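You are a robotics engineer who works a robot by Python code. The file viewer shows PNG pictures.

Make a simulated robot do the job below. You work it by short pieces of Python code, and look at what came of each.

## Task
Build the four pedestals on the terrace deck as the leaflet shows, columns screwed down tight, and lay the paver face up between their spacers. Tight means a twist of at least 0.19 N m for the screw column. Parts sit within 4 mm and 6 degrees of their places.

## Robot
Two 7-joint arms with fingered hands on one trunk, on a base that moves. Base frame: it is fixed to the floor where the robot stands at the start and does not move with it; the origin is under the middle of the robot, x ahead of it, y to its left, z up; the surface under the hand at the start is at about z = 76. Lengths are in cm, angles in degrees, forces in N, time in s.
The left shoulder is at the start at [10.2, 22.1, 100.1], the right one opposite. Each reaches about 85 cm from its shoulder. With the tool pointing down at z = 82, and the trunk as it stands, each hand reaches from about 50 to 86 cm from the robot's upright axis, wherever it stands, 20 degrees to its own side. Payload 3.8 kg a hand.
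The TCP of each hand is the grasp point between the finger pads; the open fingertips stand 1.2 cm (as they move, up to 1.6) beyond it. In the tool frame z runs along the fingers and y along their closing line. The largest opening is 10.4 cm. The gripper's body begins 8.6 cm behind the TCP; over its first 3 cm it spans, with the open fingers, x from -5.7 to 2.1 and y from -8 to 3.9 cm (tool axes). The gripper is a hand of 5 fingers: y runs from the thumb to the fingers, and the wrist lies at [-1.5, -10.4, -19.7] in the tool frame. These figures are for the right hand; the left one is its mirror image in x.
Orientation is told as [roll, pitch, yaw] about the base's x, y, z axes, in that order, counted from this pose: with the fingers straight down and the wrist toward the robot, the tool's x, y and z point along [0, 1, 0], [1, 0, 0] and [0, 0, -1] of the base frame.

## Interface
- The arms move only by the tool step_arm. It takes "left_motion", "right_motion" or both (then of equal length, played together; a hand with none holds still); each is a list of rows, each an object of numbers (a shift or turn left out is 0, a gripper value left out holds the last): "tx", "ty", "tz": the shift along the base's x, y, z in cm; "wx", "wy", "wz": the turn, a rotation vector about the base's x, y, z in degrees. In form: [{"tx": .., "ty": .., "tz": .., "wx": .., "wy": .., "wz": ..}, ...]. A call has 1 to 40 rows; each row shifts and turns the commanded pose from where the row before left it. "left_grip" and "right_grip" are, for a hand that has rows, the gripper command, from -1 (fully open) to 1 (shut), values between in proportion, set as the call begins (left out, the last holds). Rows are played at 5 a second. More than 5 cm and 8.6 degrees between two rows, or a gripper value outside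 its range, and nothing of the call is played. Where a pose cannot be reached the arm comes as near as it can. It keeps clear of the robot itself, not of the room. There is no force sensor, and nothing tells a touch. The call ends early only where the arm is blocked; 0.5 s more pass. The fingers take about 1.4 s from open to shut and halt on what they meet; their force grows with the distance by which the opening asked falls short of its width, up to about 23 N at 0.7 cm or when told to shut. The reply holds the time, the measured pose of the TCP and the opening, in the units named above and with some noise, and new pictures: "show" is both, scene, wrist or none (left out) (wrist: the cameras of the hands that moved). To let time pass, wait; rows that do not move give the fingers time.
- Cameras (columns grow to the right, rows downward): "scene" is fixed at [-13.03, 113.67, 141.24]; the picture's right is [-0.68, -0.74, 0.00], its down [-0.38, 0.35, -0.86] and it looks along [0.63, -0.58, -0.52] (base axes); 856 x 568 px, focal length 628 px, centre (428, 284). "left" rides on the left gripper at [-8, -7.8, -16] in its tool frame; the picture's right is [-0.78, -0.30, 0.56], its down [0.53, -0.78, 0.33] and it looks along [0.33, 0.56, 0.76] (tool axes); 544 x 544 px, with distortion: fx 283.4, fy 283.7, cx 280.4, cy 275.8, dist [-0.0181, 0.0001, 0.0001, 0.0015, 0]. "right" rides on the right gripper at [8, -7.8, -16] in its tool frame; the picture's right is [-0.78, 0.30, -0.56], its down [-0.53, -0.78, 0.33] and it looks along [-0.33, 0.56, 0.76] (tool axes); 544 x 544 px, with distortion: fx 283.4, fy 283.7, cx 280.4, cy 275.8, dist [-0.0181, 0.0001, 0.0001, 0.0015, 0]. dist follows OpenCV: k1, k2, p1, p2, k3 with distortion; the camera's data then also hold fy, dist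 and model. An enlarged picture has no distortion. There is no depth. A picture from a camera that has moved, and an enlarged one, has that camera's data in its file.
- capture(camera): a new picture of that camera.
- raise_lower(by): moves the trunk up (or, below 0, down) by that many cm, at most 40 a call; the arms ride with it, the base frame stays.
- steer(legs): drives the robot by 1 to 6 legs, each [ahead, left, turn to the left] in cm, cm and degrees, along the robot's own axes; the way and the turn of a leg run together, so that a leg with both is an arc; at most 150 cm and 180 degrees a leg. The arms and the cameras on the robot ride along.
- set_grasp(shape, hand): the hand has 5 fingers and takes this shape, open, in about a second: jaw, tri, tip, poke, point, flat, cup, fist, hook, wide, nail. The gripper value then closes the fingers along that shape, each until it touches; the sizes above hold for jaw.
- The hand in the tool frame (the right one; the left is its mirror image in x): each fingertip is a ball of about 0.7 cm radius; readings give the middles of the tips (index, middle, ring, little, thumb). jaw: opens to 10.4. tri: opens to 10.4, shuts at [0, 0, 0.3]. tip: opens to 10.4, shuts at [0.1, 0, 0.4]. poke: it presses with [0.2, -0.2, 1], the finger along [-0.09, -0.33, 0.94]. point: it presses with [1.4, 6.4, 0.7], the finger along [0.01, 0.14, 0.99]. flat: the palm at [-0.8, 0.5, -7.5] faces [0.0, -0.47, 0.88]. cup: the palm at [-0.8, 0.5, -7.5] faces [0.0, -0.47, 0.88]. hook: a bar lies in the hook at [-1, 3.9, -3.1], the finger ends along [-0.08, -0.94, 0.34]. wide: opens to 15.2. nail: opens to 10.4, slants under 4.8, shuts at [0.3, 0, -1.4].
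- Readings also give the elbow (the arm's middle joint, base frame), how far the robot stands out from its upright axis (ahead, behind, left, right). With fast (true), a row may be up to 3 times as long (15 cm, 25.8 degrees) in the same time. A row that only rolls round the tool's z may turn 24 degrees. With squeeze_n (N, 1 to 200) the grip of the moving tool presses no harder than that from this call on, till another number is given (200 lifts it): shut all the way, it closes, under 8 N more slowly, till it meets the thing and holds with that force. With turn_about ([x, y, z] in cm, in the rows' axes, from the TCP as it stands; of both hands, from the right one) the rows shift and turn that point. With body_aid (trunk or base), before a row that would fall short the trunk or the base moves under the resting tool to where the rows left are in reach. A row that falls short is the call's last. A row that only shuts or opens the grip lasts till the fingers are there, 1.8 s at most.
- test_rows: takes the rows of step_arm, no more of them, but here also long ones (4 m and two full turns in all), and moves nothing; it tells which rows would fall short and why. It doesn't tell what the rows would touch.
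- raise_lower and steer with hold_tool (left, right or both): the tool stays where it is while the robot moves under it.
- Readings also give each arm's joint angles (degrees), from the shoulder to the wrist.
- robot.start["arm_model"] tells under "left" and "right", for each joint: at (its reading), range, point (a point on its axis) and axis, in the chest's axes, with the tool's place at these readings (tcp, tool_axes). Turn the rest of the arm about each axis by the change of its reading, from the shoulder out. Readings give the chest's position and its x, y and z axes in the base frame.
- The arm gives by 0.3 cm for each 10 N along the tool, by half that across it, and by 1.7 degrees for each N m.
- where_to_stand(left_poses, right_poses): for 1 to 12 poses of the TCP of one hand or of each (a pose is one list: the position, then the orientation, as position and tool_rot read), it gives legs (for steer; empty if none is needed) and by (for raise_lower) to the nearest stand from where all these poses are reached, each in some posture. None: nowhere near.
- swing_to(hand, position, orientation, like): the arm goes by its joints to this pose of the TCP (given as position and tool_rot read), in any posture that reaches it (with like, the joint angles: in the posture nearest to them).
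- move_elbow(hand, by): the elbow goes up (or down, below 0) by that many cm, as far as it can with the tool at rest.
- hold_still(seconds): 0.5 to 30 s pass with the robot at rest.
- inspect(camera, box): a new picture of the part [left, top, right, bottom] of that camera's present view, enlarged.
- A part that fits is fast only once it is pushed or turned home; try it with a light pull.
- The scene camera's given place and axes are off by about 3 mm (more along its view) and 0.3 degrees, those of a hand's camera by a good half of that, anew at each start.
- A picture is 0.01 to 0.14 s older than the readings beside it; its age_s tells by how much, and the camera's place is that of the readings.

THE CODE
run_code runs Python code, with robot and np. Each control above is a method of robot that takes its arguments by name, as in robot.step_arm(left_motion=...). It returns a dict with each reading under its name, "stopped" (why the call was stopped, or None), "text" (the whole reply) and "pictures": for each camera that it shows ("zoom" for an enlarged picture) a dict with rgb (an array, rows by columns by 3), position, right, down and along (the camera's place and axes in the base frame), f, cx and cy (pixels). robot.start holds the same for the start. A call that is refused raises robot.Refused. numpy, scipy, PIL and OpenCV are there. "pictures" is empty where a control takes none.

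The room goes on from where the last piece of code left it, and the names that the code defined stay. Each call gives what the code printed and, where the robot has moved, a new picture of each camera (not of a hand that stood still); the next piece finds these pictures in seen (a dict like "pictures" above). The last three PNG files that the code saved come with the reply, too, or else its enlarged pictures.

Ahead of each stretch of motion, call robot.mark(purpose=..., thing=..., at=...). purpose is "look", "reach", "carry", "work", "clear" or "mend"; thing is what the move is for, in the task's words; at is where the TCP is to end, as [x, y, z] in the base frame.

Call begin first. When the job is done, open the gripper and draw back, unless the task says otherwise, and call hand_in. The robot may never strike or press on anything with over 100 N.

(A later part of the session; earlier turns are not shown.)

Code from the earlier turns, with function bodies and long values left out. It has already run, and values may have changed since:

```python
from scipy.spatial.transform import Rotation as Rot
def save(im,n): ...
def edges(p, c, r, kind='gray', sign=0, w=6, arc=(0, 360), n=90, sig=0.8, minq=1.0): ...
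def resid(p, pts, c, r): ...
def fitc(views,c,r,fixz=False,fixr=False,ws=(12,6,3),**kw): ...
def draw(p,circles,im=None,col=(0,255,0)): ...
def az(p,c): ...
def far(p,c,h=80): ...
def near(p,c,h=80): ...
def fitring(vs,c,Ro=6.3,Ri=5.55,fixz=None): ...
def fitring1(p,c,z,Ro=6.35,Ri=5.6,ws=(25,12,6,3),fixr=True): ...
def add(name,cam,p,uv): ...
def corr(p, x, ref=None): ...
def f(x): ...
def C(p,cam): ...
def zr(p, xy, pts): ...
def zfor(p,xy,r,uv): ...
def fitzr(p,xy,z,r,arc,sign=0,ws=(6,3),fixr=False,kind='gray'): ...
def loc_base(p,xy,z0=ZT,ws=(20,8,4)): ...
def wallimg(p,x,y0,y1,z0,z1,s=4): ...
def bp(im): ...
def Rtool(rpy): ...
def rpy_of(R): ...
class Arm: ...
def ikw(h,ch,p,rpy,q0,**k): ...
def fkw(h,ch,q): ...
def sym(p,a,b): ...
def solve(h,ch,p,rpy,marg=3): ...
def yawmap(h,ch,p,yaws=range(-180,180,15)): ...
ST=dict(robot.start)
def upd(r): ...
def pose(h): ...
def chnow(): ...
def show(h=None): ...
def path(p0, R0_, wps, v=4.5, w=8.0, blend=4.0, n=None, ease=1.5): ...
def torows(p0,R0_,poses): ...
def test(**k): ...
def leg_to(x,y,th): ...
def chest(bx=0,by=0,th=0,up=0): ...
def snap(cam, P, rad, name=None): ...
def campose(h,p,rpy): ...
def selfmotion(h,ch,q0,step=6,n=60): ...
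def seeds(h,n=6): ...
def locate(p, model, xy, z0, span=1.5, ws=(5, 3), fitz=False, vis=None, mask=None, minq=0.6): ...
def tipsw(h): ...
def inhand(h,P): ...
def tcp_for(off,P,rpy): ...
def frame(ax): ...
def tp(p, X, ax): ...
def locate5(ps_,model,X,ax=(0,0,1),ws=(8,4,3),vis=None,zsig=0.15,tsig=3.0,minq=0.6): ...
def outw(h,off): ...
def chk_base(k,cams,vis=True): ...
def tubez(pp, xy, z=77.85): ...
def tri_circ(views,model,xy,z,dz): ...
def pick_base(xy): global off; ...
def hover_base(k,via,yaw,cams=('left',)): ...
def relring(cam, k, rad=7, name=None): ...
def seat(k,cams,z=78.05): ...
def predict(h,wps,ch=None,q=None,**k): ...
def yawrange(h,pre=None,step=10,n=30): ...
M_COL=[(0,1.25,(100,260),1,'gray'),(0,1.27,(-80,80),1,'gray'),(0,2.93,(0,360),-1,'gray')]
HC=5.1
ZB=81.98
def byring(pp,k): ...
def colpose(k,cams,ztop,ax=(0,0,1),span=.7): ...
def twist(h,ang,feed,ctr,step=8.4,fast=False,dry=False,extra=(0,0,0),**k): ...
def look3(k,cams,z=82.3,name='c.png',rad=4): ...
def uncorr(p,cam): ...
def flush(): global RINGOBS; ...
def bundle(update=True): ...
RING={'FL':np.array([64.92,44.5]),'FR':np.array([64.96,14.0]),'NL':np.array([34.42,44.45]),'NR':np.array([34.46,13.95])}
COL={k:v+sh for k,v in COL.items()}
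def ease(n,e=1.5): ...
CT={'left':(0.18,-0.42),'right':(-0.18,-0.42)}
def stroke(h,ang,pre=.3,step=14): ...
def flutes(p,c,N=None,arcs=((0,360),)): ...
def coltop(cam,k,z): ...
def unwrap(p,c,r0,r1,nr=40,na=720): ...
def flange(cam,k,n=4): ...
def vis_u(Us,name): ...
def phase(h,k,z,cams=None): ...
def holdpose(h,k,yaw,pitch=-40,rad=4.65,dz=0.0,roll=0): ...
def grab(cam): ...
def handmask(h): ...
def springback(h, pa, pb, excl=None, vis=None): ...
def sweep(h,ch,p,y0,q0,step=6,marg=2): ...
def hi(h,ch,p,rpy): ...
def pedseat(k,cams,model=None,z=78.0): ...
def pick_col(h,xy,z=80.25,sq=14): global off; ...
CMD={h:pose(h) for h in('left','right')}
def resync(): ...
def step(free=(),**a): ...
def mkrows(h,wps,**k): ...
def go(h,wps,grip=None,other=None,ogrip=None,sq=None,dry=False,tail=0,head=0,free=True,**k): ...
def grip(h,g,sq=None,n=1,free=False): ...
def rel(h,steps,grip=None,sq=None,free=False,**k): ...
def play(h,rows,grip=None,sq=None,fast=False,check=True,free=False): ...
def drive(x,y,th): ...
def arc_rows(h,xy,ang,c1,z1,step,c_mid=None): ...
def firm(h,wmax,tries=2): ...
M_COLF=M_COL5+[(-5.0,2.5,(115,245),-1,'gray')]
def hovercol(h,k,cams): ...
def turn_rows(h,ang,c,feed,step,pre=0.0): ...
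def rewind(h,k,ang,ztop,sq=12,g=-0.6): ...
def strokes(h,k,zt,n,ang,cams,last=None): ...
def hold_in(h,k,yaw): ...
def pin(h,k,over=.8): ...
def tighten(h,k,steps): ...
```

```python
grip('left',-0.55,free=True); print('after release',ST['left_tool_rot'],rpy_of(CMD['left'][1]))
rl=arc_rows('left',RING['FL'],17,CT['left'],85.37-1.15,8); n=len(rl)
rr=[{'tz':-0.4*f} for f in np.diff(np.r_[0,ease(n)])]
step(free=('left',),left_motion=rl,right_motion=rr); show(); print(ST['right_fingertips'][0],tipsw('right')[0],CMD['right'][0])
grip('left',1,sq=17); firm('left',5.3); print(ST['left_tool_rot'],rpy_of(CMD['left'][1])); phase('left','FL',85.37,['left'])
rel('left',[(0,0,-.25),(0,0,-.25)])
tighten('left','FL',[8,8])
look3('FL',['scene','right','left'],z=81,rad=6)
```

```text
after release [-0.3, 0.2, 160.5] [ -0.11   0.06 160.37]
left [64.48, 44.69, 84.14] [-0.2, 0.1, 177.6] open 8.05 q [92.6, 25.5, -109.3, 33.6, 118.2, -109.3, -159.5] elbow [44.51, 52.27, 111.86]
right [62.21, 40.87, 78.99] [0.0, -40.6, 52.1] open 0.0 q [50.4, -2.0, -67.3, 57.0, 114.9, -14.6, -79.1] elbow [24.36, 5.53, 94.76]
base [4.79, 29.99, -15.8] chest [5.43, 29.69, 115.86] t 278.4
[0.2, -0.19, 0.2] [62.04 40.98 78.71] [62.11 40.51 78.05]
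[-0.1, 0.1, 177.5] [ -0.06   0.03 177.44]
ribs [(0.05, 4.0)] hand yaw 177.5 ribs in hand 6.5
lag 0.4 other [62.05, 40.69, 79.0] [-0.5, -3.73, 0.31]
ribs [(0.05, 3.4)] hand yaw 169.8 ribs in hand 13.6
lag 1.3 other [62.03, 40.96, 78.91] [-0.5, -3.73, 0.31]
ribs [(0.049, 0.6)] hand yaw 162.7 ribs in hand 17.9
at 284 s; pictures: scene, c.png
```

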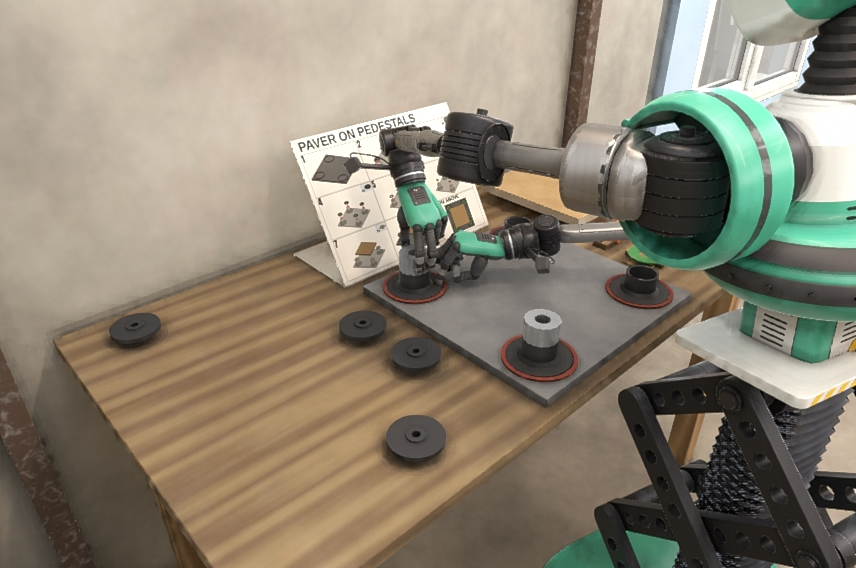

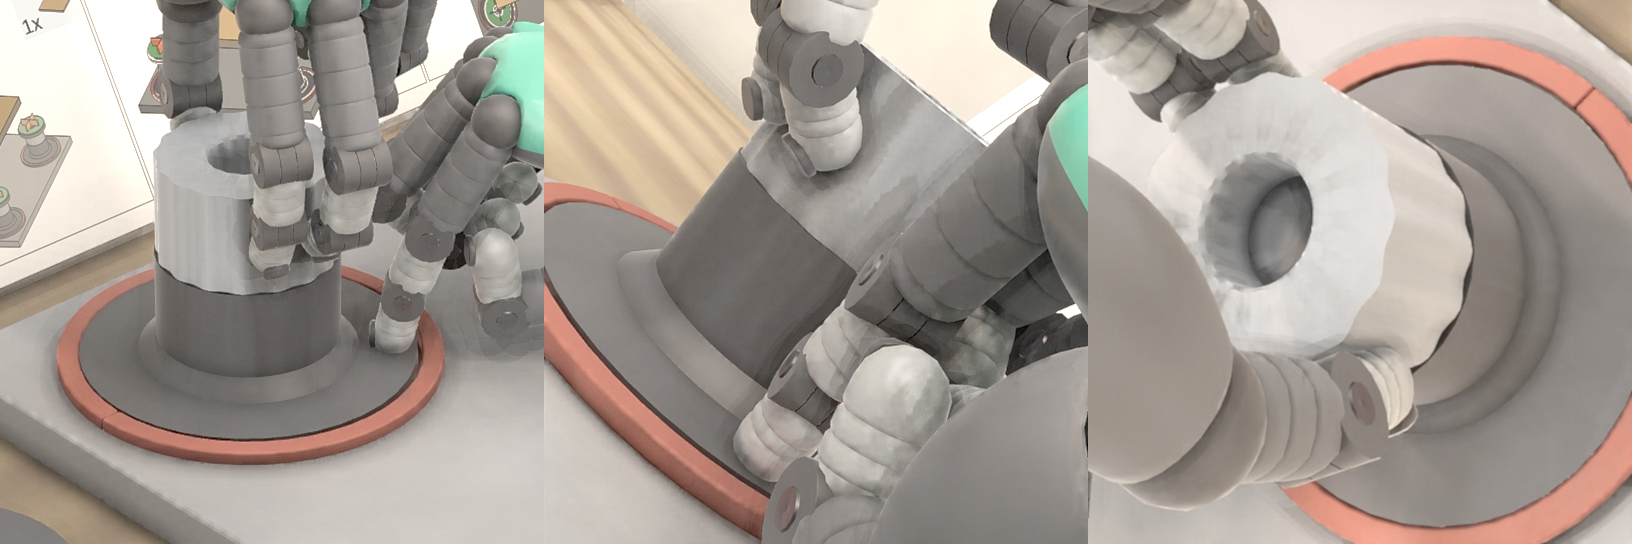

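```python
robot.mark(purpose='clear',thing='screw column',at=[60,52,95])
grip('left',-0.7,free=True)
pL=CMD['left'][0]; pR=CMD['right'][0]
rowsL=mkrows('left',[(pL+[0,0,7],None)],v=3)
wr=[(pR+[-1,-1.3,3],None),([57,30,86],[0,-35,50])]
go('left',[(pL+[0,0,8],None)],other=wr); show()
pedseat('FL',['left','right'])
def rpy_c4(yaw,t): return [-t,0,yaw]
c4=COL['C4']; print(c4)
for st in ((3.5,8,25,13),(3.5,6,35,13),(2.5,6,40,8),(2.5,8,30,6)):
    ch=chest(*st); s=''
    for yaw,t in ((55,30),(55,35),(60,35),(55,40),(55,45),(70,40)):
        q=solve('right',ch,[*c4,80.3],rpy_c4(yaw,t)); s+=' (%d,%d):%s'%(yaw,t,'-' if q is None else int(q[3]))
    print(st,s)
```

```text
left [64.58, 44.64, 91.49] [0.0, 0.1, 161.3] open 8.97 q [103.0, 28.4, -113.1, 45.3, 115.4, -115.1, -167.9] elbow [44.9, 53.59, 116.34]
right [56.91, 30.24, 86.03] [0.1, -35.0, 49.9] open 0.0 q [88.9, 25.0, -111.4, 94.5, 129.9, 9.4, -47.9] elbow [26.65, -9.41, 110.02]
base [4.79, 30.0, -15.8] chest [5.63, 29.71, 115.91] t 288.0
FL offset [-0.06 -0.06] z 78.05 tilt deg [0.4 0. ] (0.79, 398)
[ 92.21 -12.7 ]
(3.5, 8, 25, 13)  (55,30):- (55,35):- (60,35):- (55,40):- (55,45):26 (70,40):-
(3.5, 6, 35, 13)  (55,30):25 (55,35):36 (60,35):32 (55,40):43 (55,45):48 (70,40):31
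(2.5, 6, 40, 8)  (55,30):47 (55,35):54 (60,35):51 (55,40):59 (55,45):63 (70,40):51
(2.5, 8, 30, 6)  (55,30):40 (55,35):48 (60,35):45 (55,40):54 (55,45):58 (70,40):44
at 288 s; pictures: scene, right, left, a.png, b.png
```

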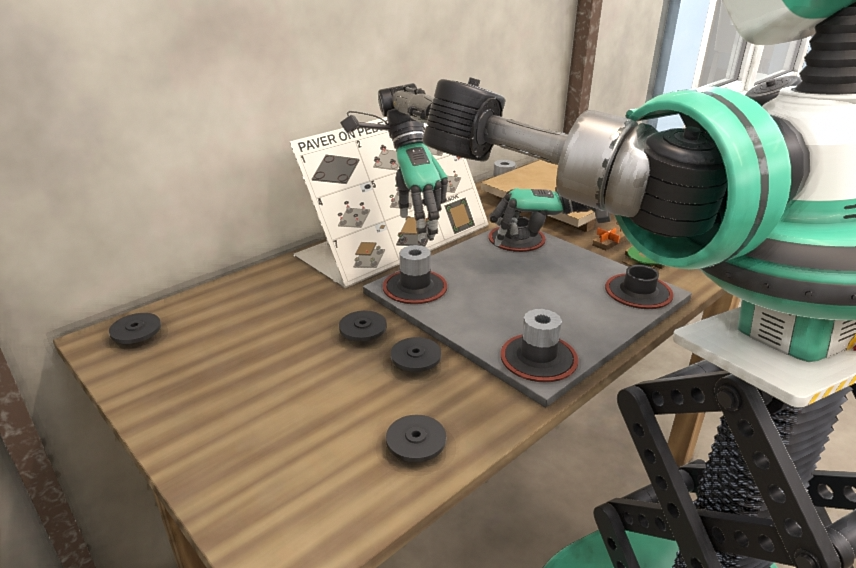

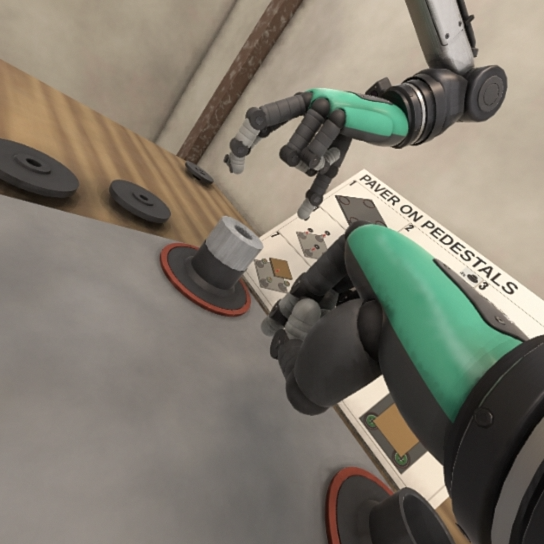

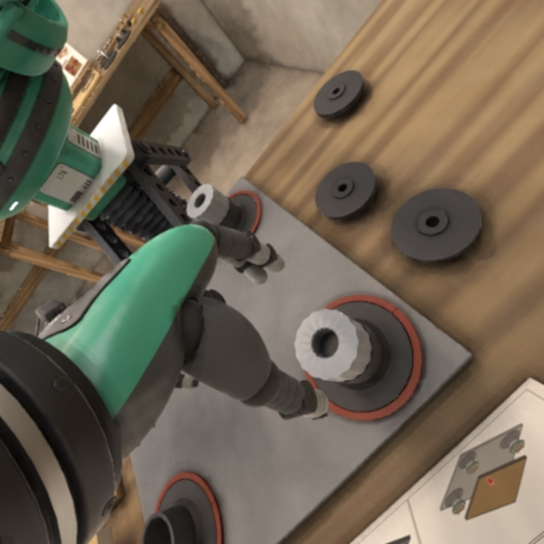

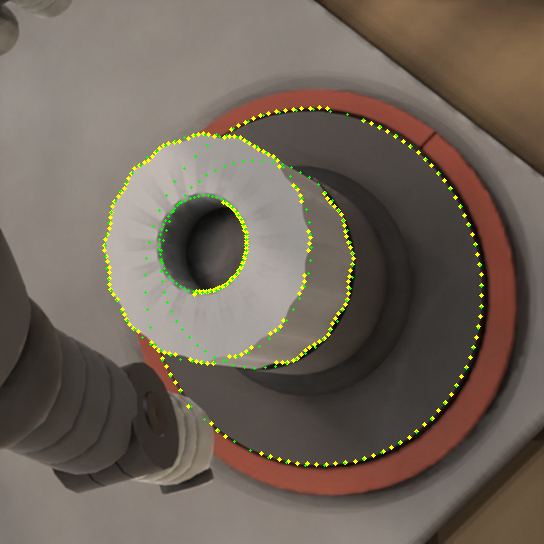

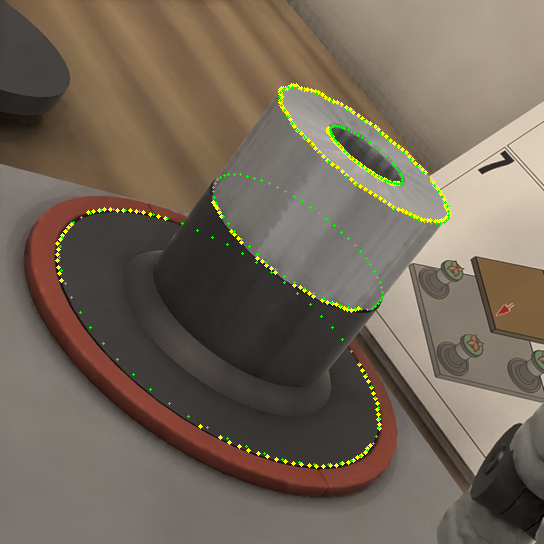

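```python
def L2W(xy,st=None):
    bx,by,th=st or ST['robot x, y, heading']; a=np.radians(th); return np.array([bx+xy[0]*np.cos(a)-xy[1]*np.sin(a),by+xy[0]*np.sin(a)+xy[1]*np.cos(a)])
th=ST['robot x, y, heading'][2]
robot.mark(purpose='reach',thing='screw column',at=[*map(float,c4),80.3])
wr=[([55,15,93],[0,-15,35]),([*L2W((52,-48)),95],[-20,0,20+th])]
wl=[([60,38,95],[0,-5,-150]),([*L2W((46.2,-6.3)),95],[0,-30,-65+th])]
o=predict('right',wr); o=predict('left',wl)
print(go('right',wr,other=wl,dry=True))
```

```text
pred: max err 5.67 end q [ 151.   90. -145.  104.   74.  -49.   -7.] critical elbow [ 27.   -9.9 112.5]
pred: max err 0.02 end q [ 118.   38. -126.  117.  151.    9.  -54.] critical elbow [ 44.5  53.5 117.3]
TEST: ['right hand would fall short: row 6, 7, 8, 9, 10, 11, 12, 13, 14, 15, 16 (row 6: joint 3, 5 at its end (1 is at the shoulder); short by 4.3 cm and 5.0 degrees; another posture of the arm reaches the last pose; with body_aid the robot looks for a place from which the rows are in reach)']
False
at 288 s; pictures: scene
```

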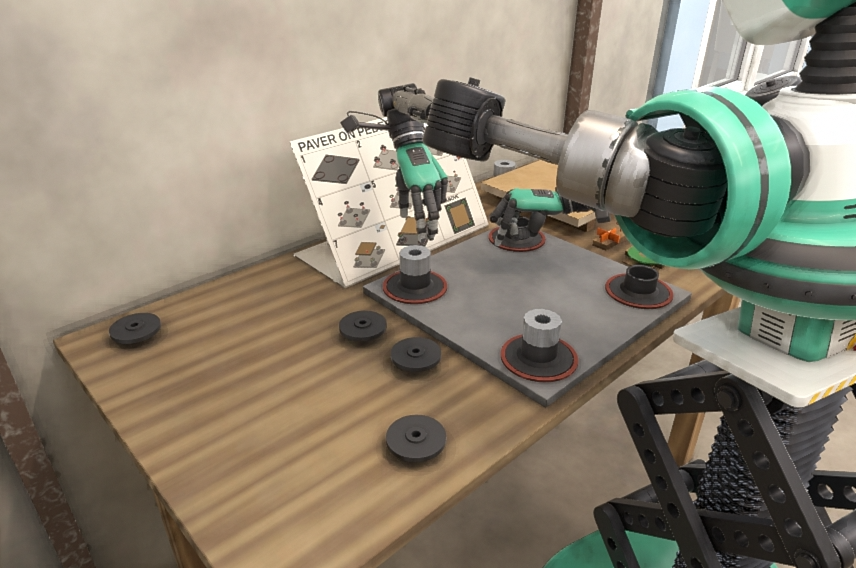

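```python
end=([*L2W((52,-48)),95],[-20,0,20+th])
cands={'a':[([57,29,90],[0,-10,50]),([55,10,94],[0,0,40]),end],
'b':[([58,28,91],[0,-15,30]),([56,5,94],[0,0,20]),end],
'c':[([57,29,90],[0,-10,70]),([55,10,94],[0,0,55]),end],
'd':[([58,29,91],[-15,-15,50]),([56,10,94],[-15,0,35]),end],
'e':[([58,29,91],[15,-15,50]),([56,10,94],[0,0,35]),end]}
for k,w in cands.items():
    o=predict('right',w); print(k,go('right',w,dry=True))
for v in ([([60,38,95],[0,0,-140]),([*L2W((48,0)),96],[0,-20,-55+th])],[([60,40,95],[0,0,-120]),([*L2W((48,2)),96],[0,-15,-50+th])]):
    predict('left',v); print(go('left',v,dry=True))
```

```text
pred: max err 0.01 end q [ 151.   90. -145.  104.   74.  -49.   -7.] critical elbow [ 27.7  -8.9 112.6]
a True
pred: max err 3.81 end q [ 151.   90. -145.  104.   74.  -49.   -7.] critical elbow [ 27.8  -8.8 113. ]
TEST: ['right hand would fall short: row 5, 7, 8, 9, 10 (row 5: joint 3, 5 at its end (1 is at the shoulder); short by 3.2 cm and 7.0 degrees; another posture of the arm reaches the last pose; with body_aid the robot looks for a place from which the rows are in reach)']
b False
pred: max err 0.01 end q [ 151.   90. -146.  104.   74.  -49.   -7.] critical elbow [ 27.2  -9.3 111.2]
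c True
pred: max err 6.66 end q [ 151.   90. -145.  104.   74.  -49.   -7.] critical elbow [ 27.9  -8.7 113.1]
TEST: ['right hand would fall short: row 5, 6, 7, 8, 9, 10, 11, 12, 13, 14, 15, 16, 17 (row 5: joint 3, 5 at its end (1 is at the shoulder); short by 1.1 cm and 3.0 degrees; another posture of the arm reaches the last pose; with body_aid the robot looks for a place from which the rows are in reach)']
d False
pred: max err 0.01 end q [ 151.   90. -145.  104.   74.  -49.   -7.] critical elbow [ 27.3  -9.3 111.3]
e True
pred: max err 0.01 end q [ 141.   32. -146.  120.  153.    9.  -36.] critical elbow [ 44.5  53.6 117.2]
True
pred: max err 0.01 end q [ 129.   45. -129.  122.   59.  -20.   51.] critical elbow [ 44.5  53.6 117.2]
True
at 288 s; pictures: scene
```

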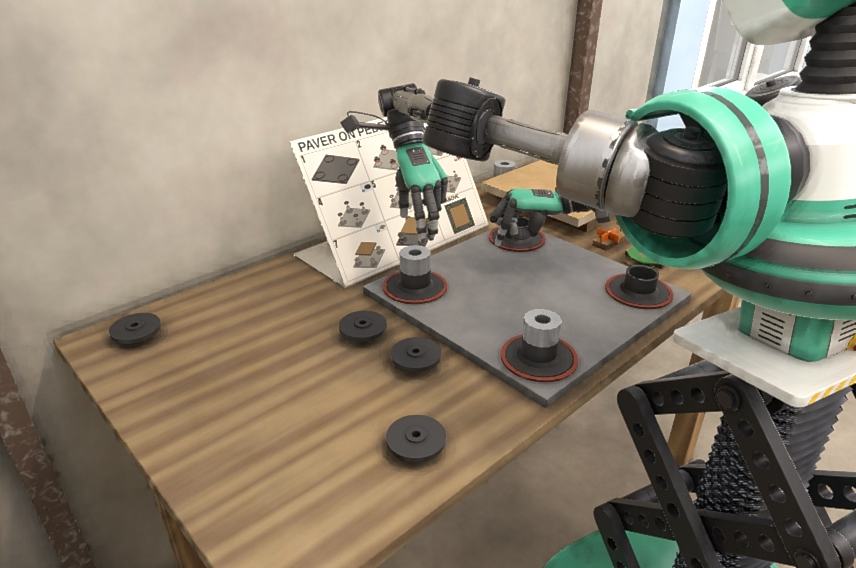

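```python
wl=[([60,40,95],[0,0,-120]),([*L2W((48,2)),96],[0,-15,-50+th])]
go('right',cands['a'],other=wl); show()
drive(3.0,6,35); show()
upd(robot.set_grasp(shape='tri',hand='right')); print(ST['right_fingertips'])
c=locate(snap('right',[*c4,81],5),M_COL,c4,81.4,vis='a.png'); print(c)
```

```text
left [51.71, 18.98, 95.9] [0.0, -15.2, -65.9] open 8.97 q [120.0, 49.6, -119.5, 121.8, 62.3, -25.3, 42.2] elbow [40.21, 64.24, 121.96]
right [41.73, -30.43, 95.06] [-20.2, -0.3, 4.1] open 0.0 q [126.8, 90.7, -120.9, 104.1, 73.3, -49.1, -6.8] elbow [-1.89, -21.46, 115.13]
base [4.79, 30.0, -15.8] chest [5.69, 29.68, 115.91] t 292.3
left [41.39, 34.84, 95.86] [0.0, -15.1, -15.9] open 8.97 q [120.0, 49.4, -119.5, 121.7, 62.5, -25.3, 42.0] elbow [-0.63, 55.25, 121.86]
right [72.51, -4.53, 95.05] [-20.1, -0.1, 54.0] open 0.0 q [126.7, 90.7, -121.0, 104.2, 73.2, -49.1, -6.7] elbow [37.83, -32.37, 114.92]
base [2.87, 6.04, 34.3] chest [3.38, 6.67, 115.76] t 295.1
[[0.69, 5.29, 0.56], [-0.85, 5.37, 0.41], [-2.53, -0.72, -5.48], [-3.68, -0.92, -6.22], [0.0, -5.56, 0.29]]
(array([ 90.93, -13.03,  81.4 ]), 1.08, 57)
at 296 s; pictures: scene, right, left, a.png
```

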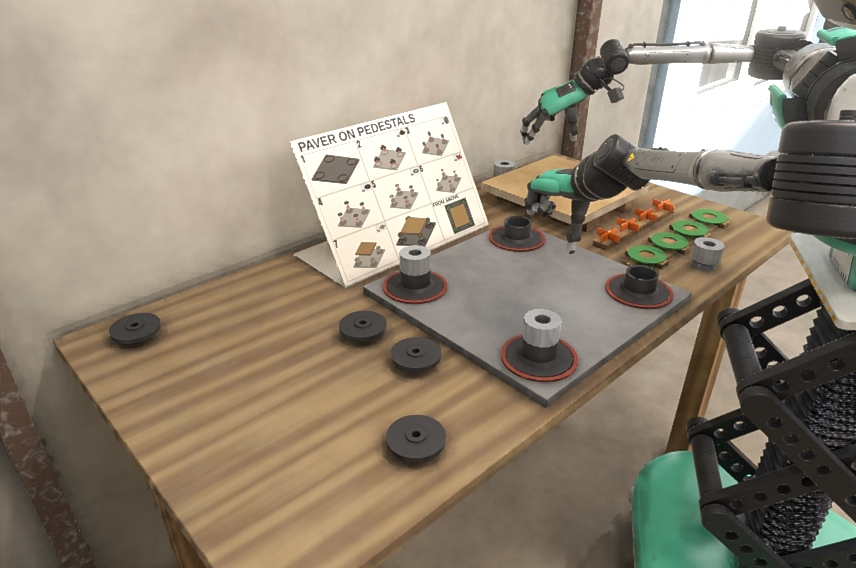

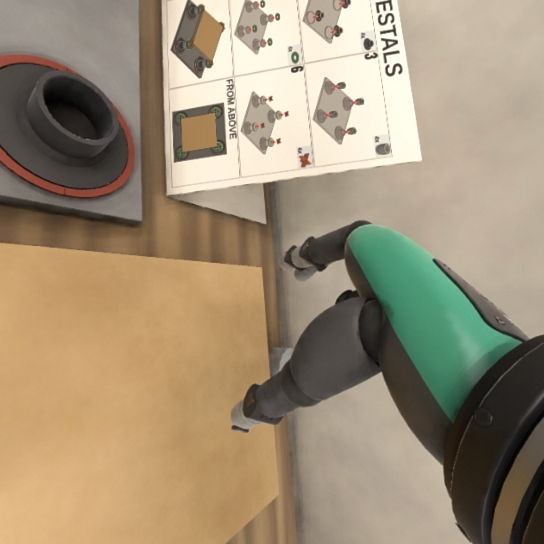

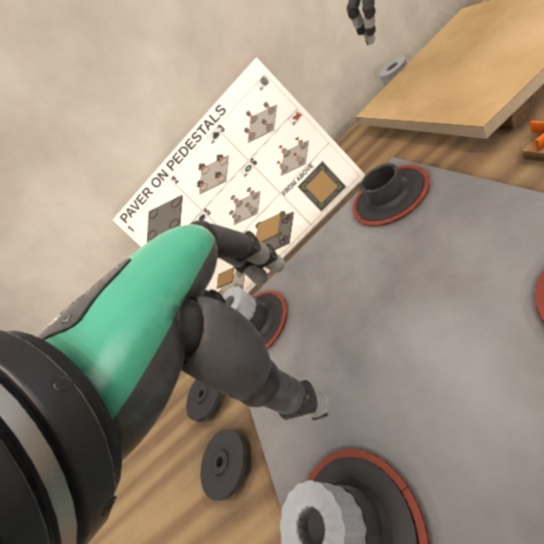

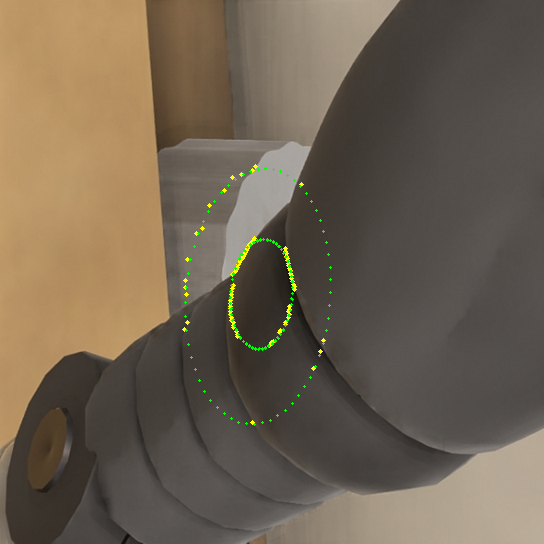

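```python
V=[snap('left',[*c4,81],6),snap('scene',[*c4,81],6)]
for p in V: print(locate(p,M_COL,c4,81.4,span=1))
res=locate5(V,M_COL,[*c4,81.4],tsig=.05,zsig=.05,ws=(8,5,3),vis='a.png'); print(res)
rpy=[-35,0,58]; R=Rtool(rpy)
G=np.r_[c4,79.85]-R@[0,-.35,.38]; print(G)
for nm,pt in dict(little=[-5.8,4.1,-5],knuckle=[-3,7,-5],cam=[8,-7.8,-16],wrist=[-1.5,-10.4,-19.7],thumb=[0,-4.9,.3],thumb2=[0,-5.2,-2.5],idx=[.9,4.9,.4],mid=[-.9,5.6,-1.5]).items(): print(nm,G+R@pt)
H=G+[-1.2,.7,4.6]
wr=[(H+[-3,1,3],rpy),(H,None)]; predict('right',wr+[(G,None)]); print(go('right',wr+[(G,None)],dry=True))
```

```text
(array([ 91.95, -12.61,  81.4 ]), 0.73, 169)
(array([ 92.18, -12.67,  81.4 ]), 0.51, 189)
(array([ 92.38, -12.91,  81.24]), array([ 0., -0.,  1.]), 0.89, 348)
[ 92.21 -12.29  80.16]
little [95.98 -9.81 87.58]
knuckle [95.57 -6.14 85.98]
cam [ 74.74 -10.57  88.68]
wrist [ 78.16 -15.77  97.16]
thumb [ 89.76 -16.54  79.92]
thumb2 [ 88.24 -15.94  82.21]
idx [94.38 -7.87 79.32]
mid [95.08 -7.48 81.91]
pred: max err 0.01 end q [ 78.  49. -97.  21. 137. -25. -89.] critical elbow [ 46.9 -15.1 107.6]
True
at 300 s; pictures: scene, a.png
```

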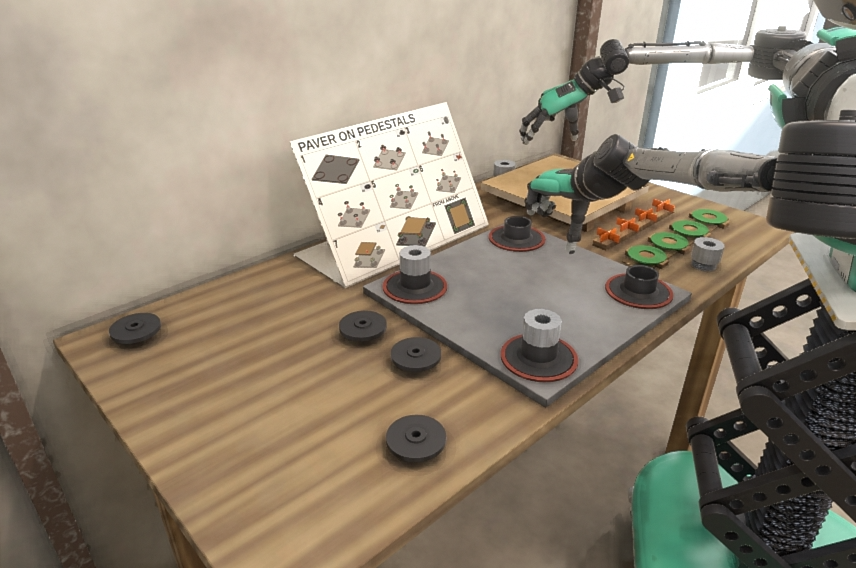

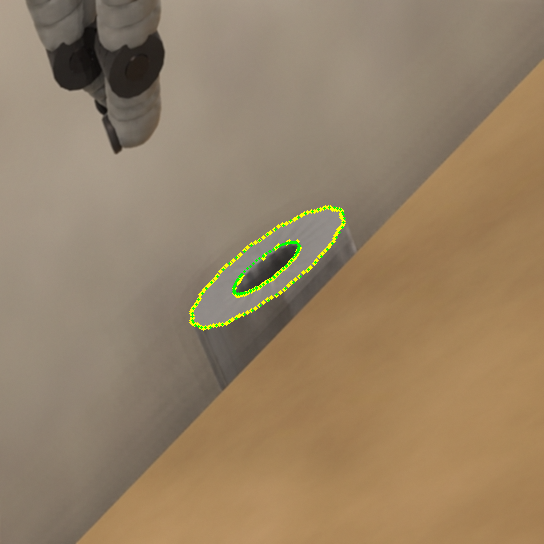

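```python
rpy=[-35,0,62]; R=Rtool(rpy)
G=np.r_[c4,80.0]-R@[0,-.15,.38]; H=G+[-.8,.4,4.3]
wr=[(H+[-3,1,3],rpy),(H,None)]; predict('right',wr+[(G,None)]); assert go('right',wr+[(G,None)],dry=True)
go('right',wr,grip=-0.47,blend=2); show('right'); print(ST['right_fingertips'])
p=snap('right',[*c4,81],6); c=locate(p,M_COL,c4,81.4,vis='a.png',span=.8); print(c)
save(snap('left',[*c4,83],10)['rgb'],'b.png')
```

```text
pred: max err 0.01 end q [  77.   47.  -95.   14.  146.  -31. -101.] critical elbow [ 47.  -13.9 107.1]
right [91.24, -12.27, 84.43] [-34.8, -0.2, 61.6] open 7.81 q [87.1, 60.6, -104.5, 40.0, 129.7, -24.4, -80.1] elbow [46.3, -20.26, 111.6]
base [2.86, 6.05, 34.2] chest [3.48, 6.65, 115.76] t 303.7
[[0.79, 4.44, 0.38], [-0.88, 4.56, 0.33], [-2.53, -0.72, -5.48], [-3.6, -0.91, -6.25], [-0.01, -4.61, 0.38]]
(array([ 92.22, -12.71,  81.4 ]), 1.08, 111)
at 304 s; pictures: scene, right, a.png, b.png
```

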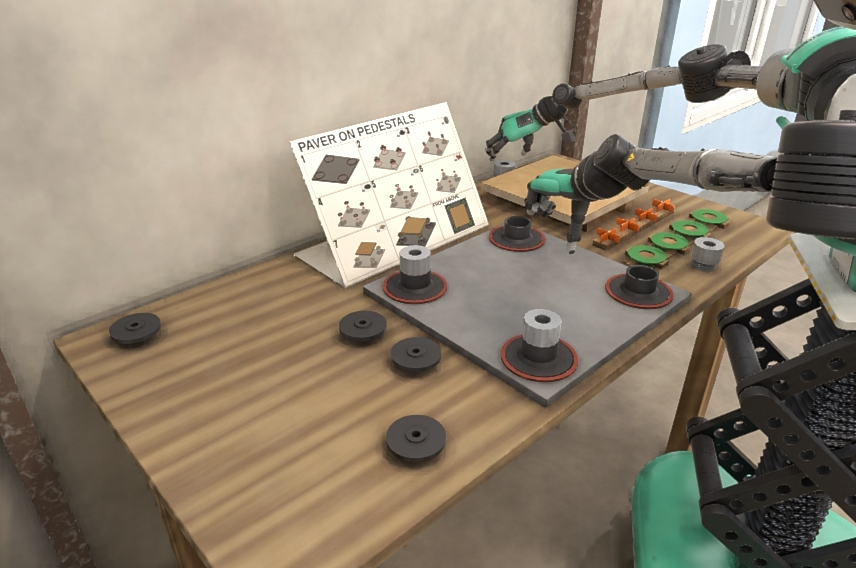

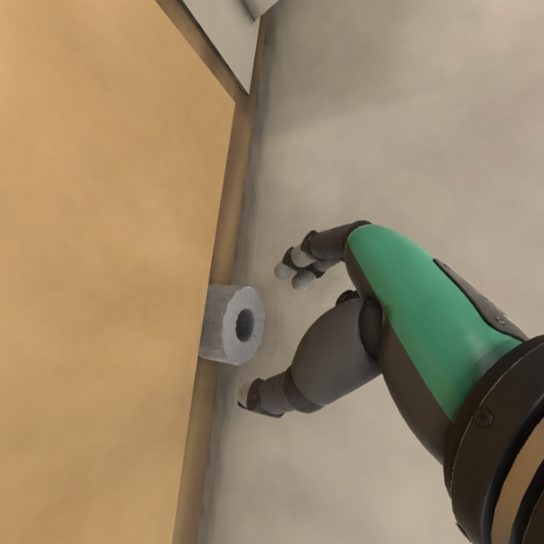

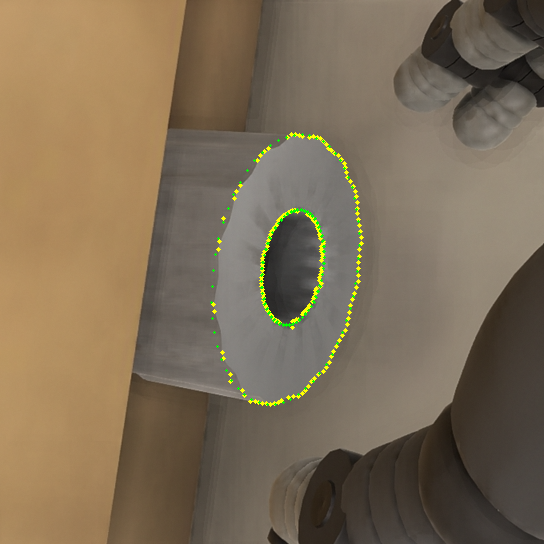

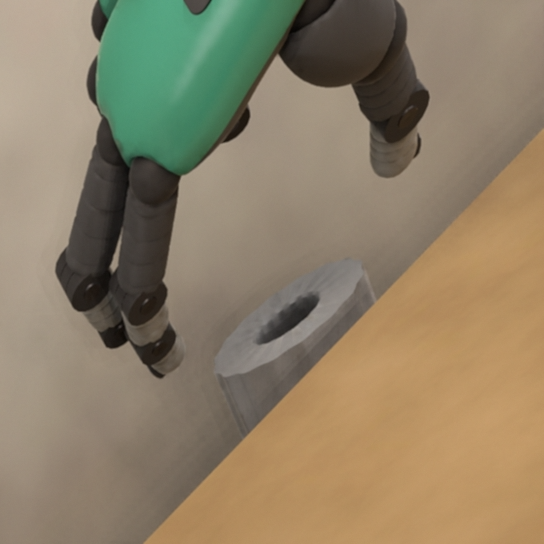

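```python
go('right',[(G+[0,0,2.6],rpy),(G,None)],v=2.2,blend=1); show('right')
save(snap('right',[*c4,81],7)['rgb'],'a.png')
grip('right',1,sq=14); print(firm('right',5.45,3)); show('right'); print(ST['right_fingertips'],tipsw('right')[[0,1,4]])
p=snap('right',[*c4,81],6); c=locate(p,M_COL,c4,81.4,vis='b.png',span=.8); print(c)
pl=snap('left',[*c4,81],6,'c.png'); print(locate(pl,M_COL,c4,81.4,span=.8))
```

```text
right [91.96, -12.66, 80.31] [-35.5, -0.1, 62.1] open 7.81 q [75.7, 48.4, -90.2, 17.3, 140.1, -29.8, -99.8] elbow [46.81, -14.91, 107.24]
base [2.86, 6.05, 34.2] chest [3.5, 6.66, 115.76] t 305.2
True
right [91.96, -12.66, 80.32] [-35.5, 0.0, 62.1] open 4.93 q [75.7, 48.4, -90.2, 17.3, 140.1, -29.8, -99.7] elbow [46.81, -14.91, 107.24]
base [2.86, 6.05, 34.2] chest [3.5, 6.65, 115.76] t 307.3
[[0.96, 3.26, 0.41], [-0.92, 3.14, 0.4], [-2.58, -0.77, -6.14], [-3.56, -0.84, -6.72], [0.0, -3.49, 0.32]] [[ 93.01  -9.52  79.43]
 [ 94.3  -10.34  80.53]
 [ 90.49 -15.83  80.06]]
(array([ 91.58, -12.84,  81.4 ]), 0.68, 73)
(array([ 91.72, -12.86,  81.4 ]), 0.59, 118)
at 307 s; pictures: scene, right, a.png, b.png, c.png
```

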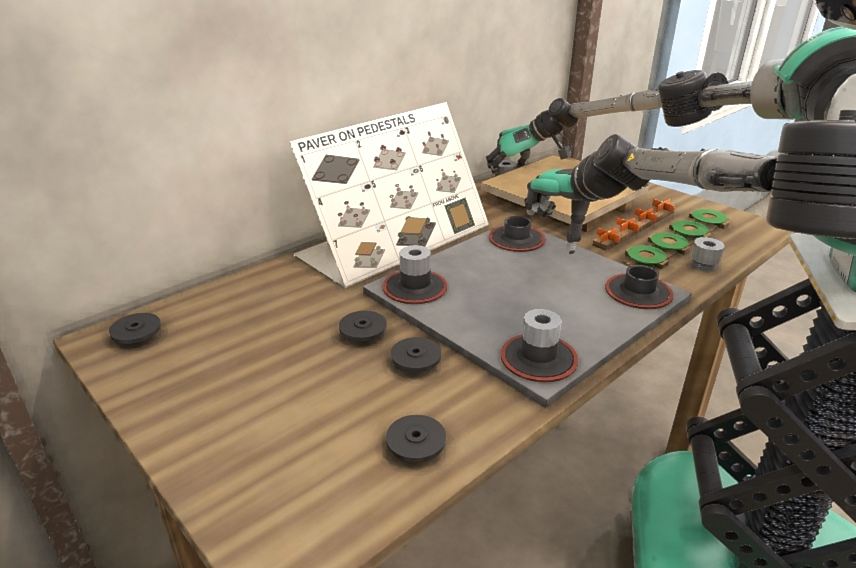

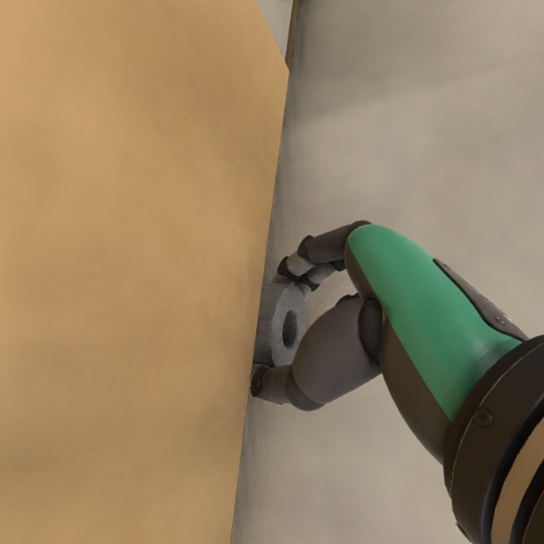

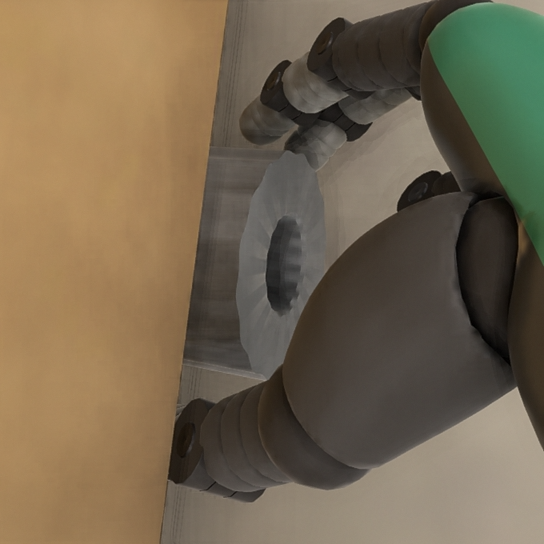

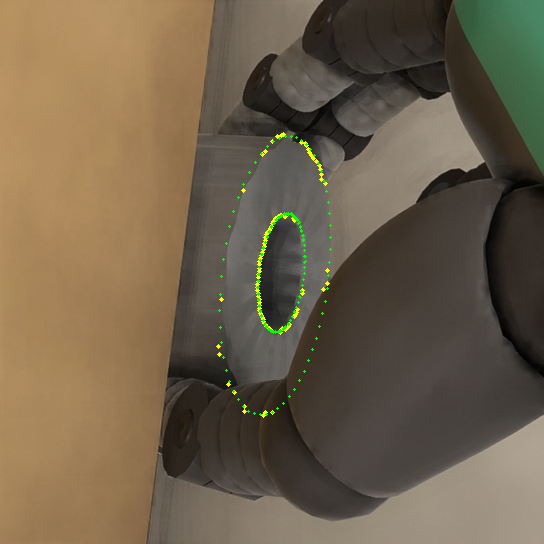

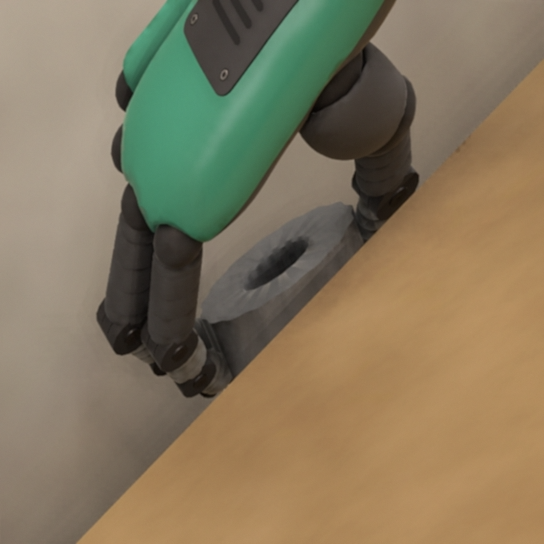

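```python
off=inhand('right',[91.8,-12.8,81.4]); print(off)
robot.mark(purpose='carry',thing='screw column',at=[65,14,85.8])
p0=CMD['right'][0]
wr=[(p0+[0,0,8.5],None),([80,-9,91],None),([63,2,92],None)]; predict('right',wr)
go('right',wr,blend=2,v=4); show('right'); print(ST['right_fingertips'])
assert ST['right_opening']>4
drive(4.6,28.5,15); show()
X=outw('right',off); print(X)
V=[snap('right',X-[0,0,2],6,'c.png'),snap('left',X-[0,0,2],6),snap('scene',X-[0,0,2],6)]
save(np.hstack([V[1]['rgb'],V[2]['rgb'][12:556]]),'b.png')
```

```text
[-0.57 -0.2  -0.92]
pred: max err 0.01 end q [ 119.   92. -123.  131.   36.  -54.   18.] critical elbow [ 46.7 -16.9 108.5]
right [63.15, 2.12, 92.06] [-35.2, -0.2, 62.0] open 4.9 q [104.6, 91.4, -109.0, 130.3, 36.5, -53.4, 18.5] elbow [37.55, -32.42, 114.62]
base [2.86, 6.05, 34.2] chest [3.5, 6.64, 115.76] t 310.2
[[0.96, 3.26, 0.41], [-0.85, 3.0, 0.41], [-2.45, -0.46, -6.47], [-3.75, -0.67, -6.97], [0.0, -3.49, 0.32]]
left [50.5, 43.46, 95.88] [0.0, -15.2, -35.0] open 8.97 q [120.0, 49.4, -119.5, 121.7, 62.5, -25.3, 42.0] elbow [17.37, 76.45, 121.93]
right [60.46, 5.56, 92.09] [-35.1, 0.1, 43.0] open 4.9 q [104.6, 91.4, -109.0, 130.2, 36.7, -53.4, 18.3] elbow [24.72, -18.56, 114.65]
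base [4.65, 28.85, 14.9] chest [5.33, 29.25, 115.81] t 312.3
[60.27  5.48 93.17]
at 312 s; pictures: scene, right, left, c.png, b.png
```

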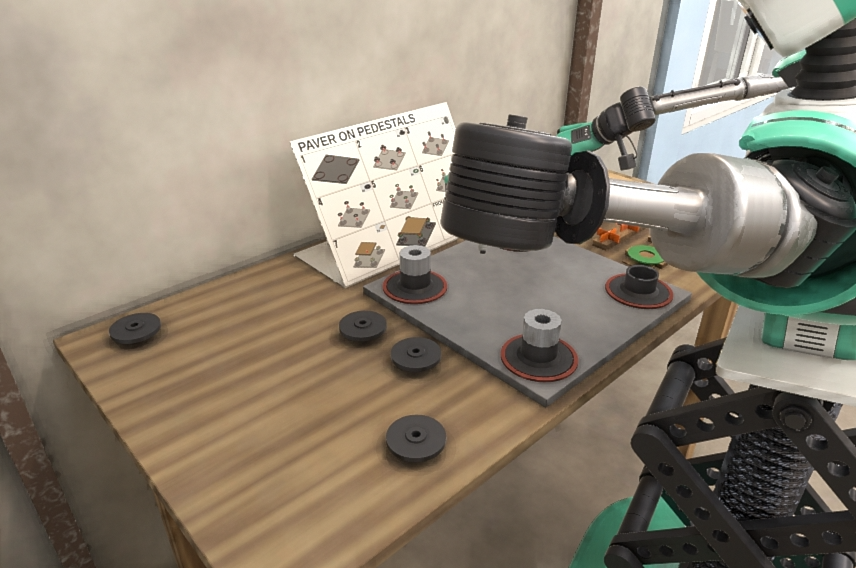

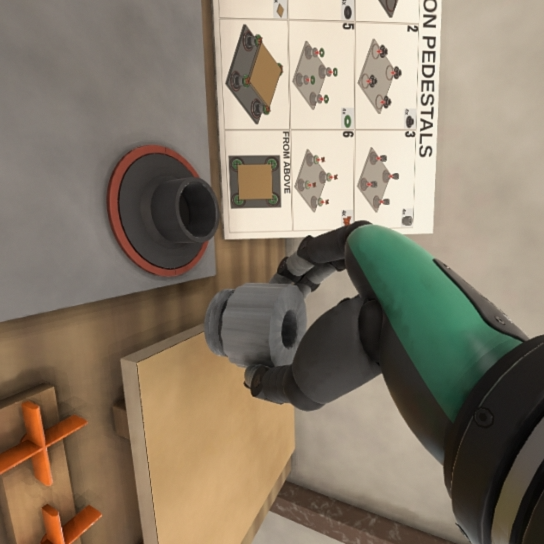

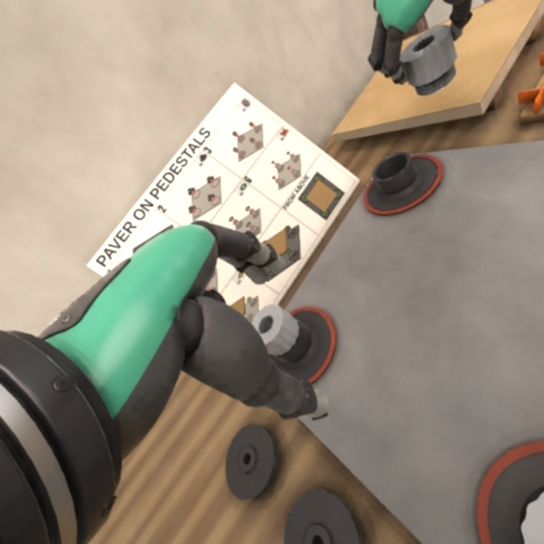

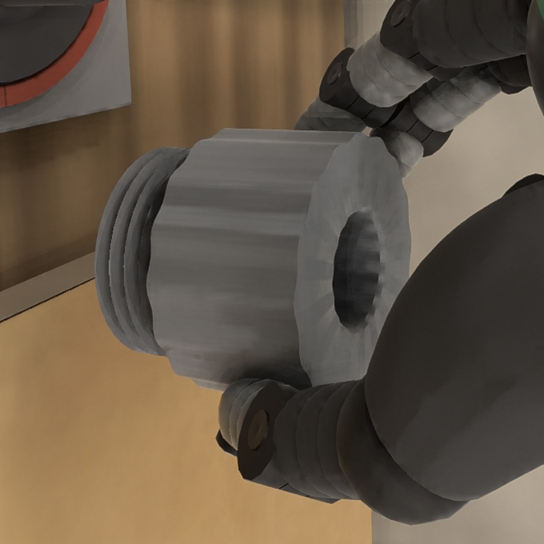

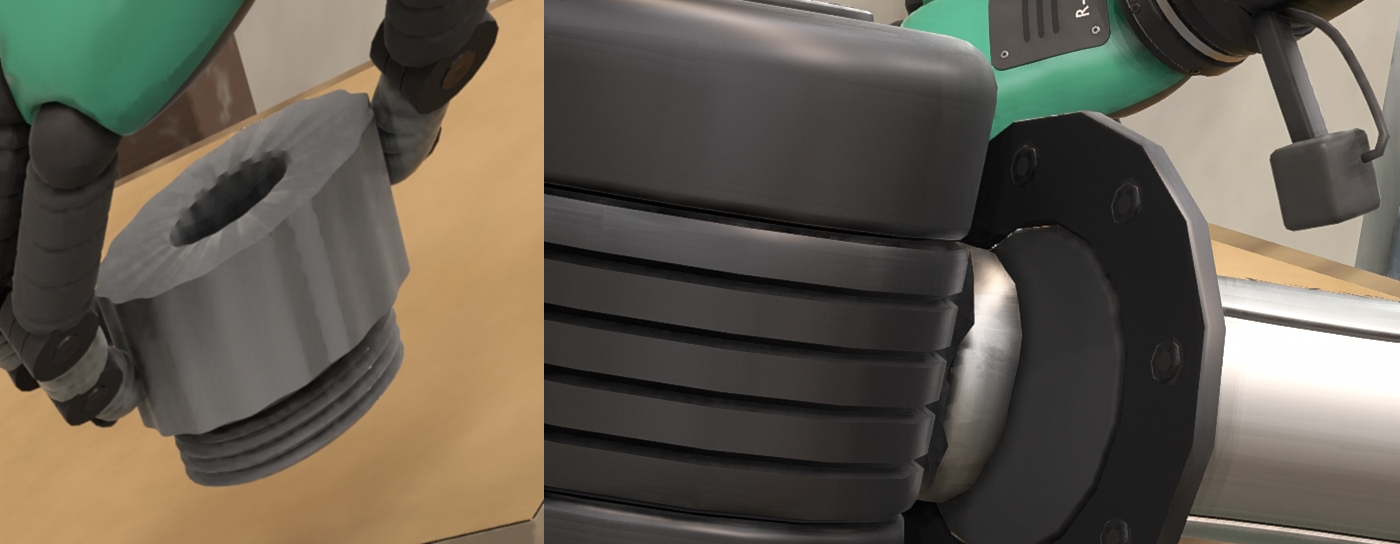

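```python
best=None
for dx in (-.3,0,.3):
    for tx in (-.04,0,.04):
        res=locate5(V[:2],M_COLF,X+[dx,0,0],ax=(tx,0,1),ws=(14,8,4),zsig=1,tsig=20)
        if best is None or res[3]>best[3]: best=res
res=locate5(V[:2],M_COLF,best[0],ax=best[1],ws=(5,4),zsig=1,tsig=20,vis='a.png'); locate5(V[1::-1],M_COLF,res[0],ax=res[1],ws=(4,),zsig=1,tsig=20,vis='b.png')
print(res,np.degrees(res[1][:2]))
p,R=pose('right'); off=R.T@(res[0]-p); axh=R.T@res[1]; print(off,axh)
def upright(R,axh,yaw_add):
    a=R@axh; rv=np.cross(a,[0,0,1]); Rc=Rot.from_rotvec(rv/np.linalg.norm(rv)*np.arcsin(np.linalg.norm(rv))).as_matrix()
    return Rot.from_euler('z',yaw_add,degrees=True).as_matrix()@Rc@R
for ya in (40,70,100):
    Rn=upright(R,axh,ya); T=np.r_[RING['FR'],ZB+HC+.7]-Rn@off
    wps=[(T+[0,0,3],Rn),(T,None)]; predict('right',wps)
    rows=mkrows('right',wps); 
    r=robot.test_rows(right_motion=rows+[{'wz':-12}]*(40-len(rows))); print(rpy_of(Rn),len(rows),r['text'].split('\n')[0][:150], 'cam',T+Rn@[8,-7.8,-16],'wrist',T+Rn@[-1.5,-10.4,-19.7])
```

```text
(array([60.37,  5.59, 93.07]), array([ 0.01, -0.01,  1.  ]), 1.03, 234) [ 0.73 -0.42]
[-0.49 -0.05 -0.85] [-0.59  0.   -0.81]
pred: max err 0.02 end q [ 101.   78. -114.  110.   79.  -21.  -44.] critical elbow [ 24.7 -18.7 114.6]
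[-35.9   -0.15  83.  ] 8 right hand would fall short: row 23, 24, 25, 26, 27, 28, 29, 30, 31, 32, 33, 34, 35, 36, 37, 38, 39, 40 (row 23: joint 6 at its end (1 is at the shoul cam [48.37  8.21 95.05] wrist [ 53.53   4.93 103.61]
pred: max err 0.01 end q [  96.   74. -107.   93.  138.  -41. -121.] critical elbow [ 32.3 -14.7 114.1]
[-35.9   -0.15 113.  ] 11 right hand would fall short: row 28, 29, 30, 31, 32, 33, 34, 35, 36, 37, 38, 39, 40 (row 28: joint 6 at its end (1 is at the shoulder); short by 0.2 c cam [53.49  0.69 95.05] wrist [ 59.6    0.43 103.61]
pred: max err 0.01 end q [  94.   61. -105.   69.  148.  -73. -149.] critical elbow [ 37.2 -10.  113.5]
[-35.9   -0.15 143.  ] 15 right hand would fall short: row 35, 36, 37, 38, 39, 40 (row 35: joint 6 at its end (1 is at the shoulder); short by 0.1 cm and 14.0 degrees; no clear cam [61.68 -3.27 95.05] wrist [ 67.1   -0.43 103.61]
at 312 s; pictures: scene, a.png, b.png
```

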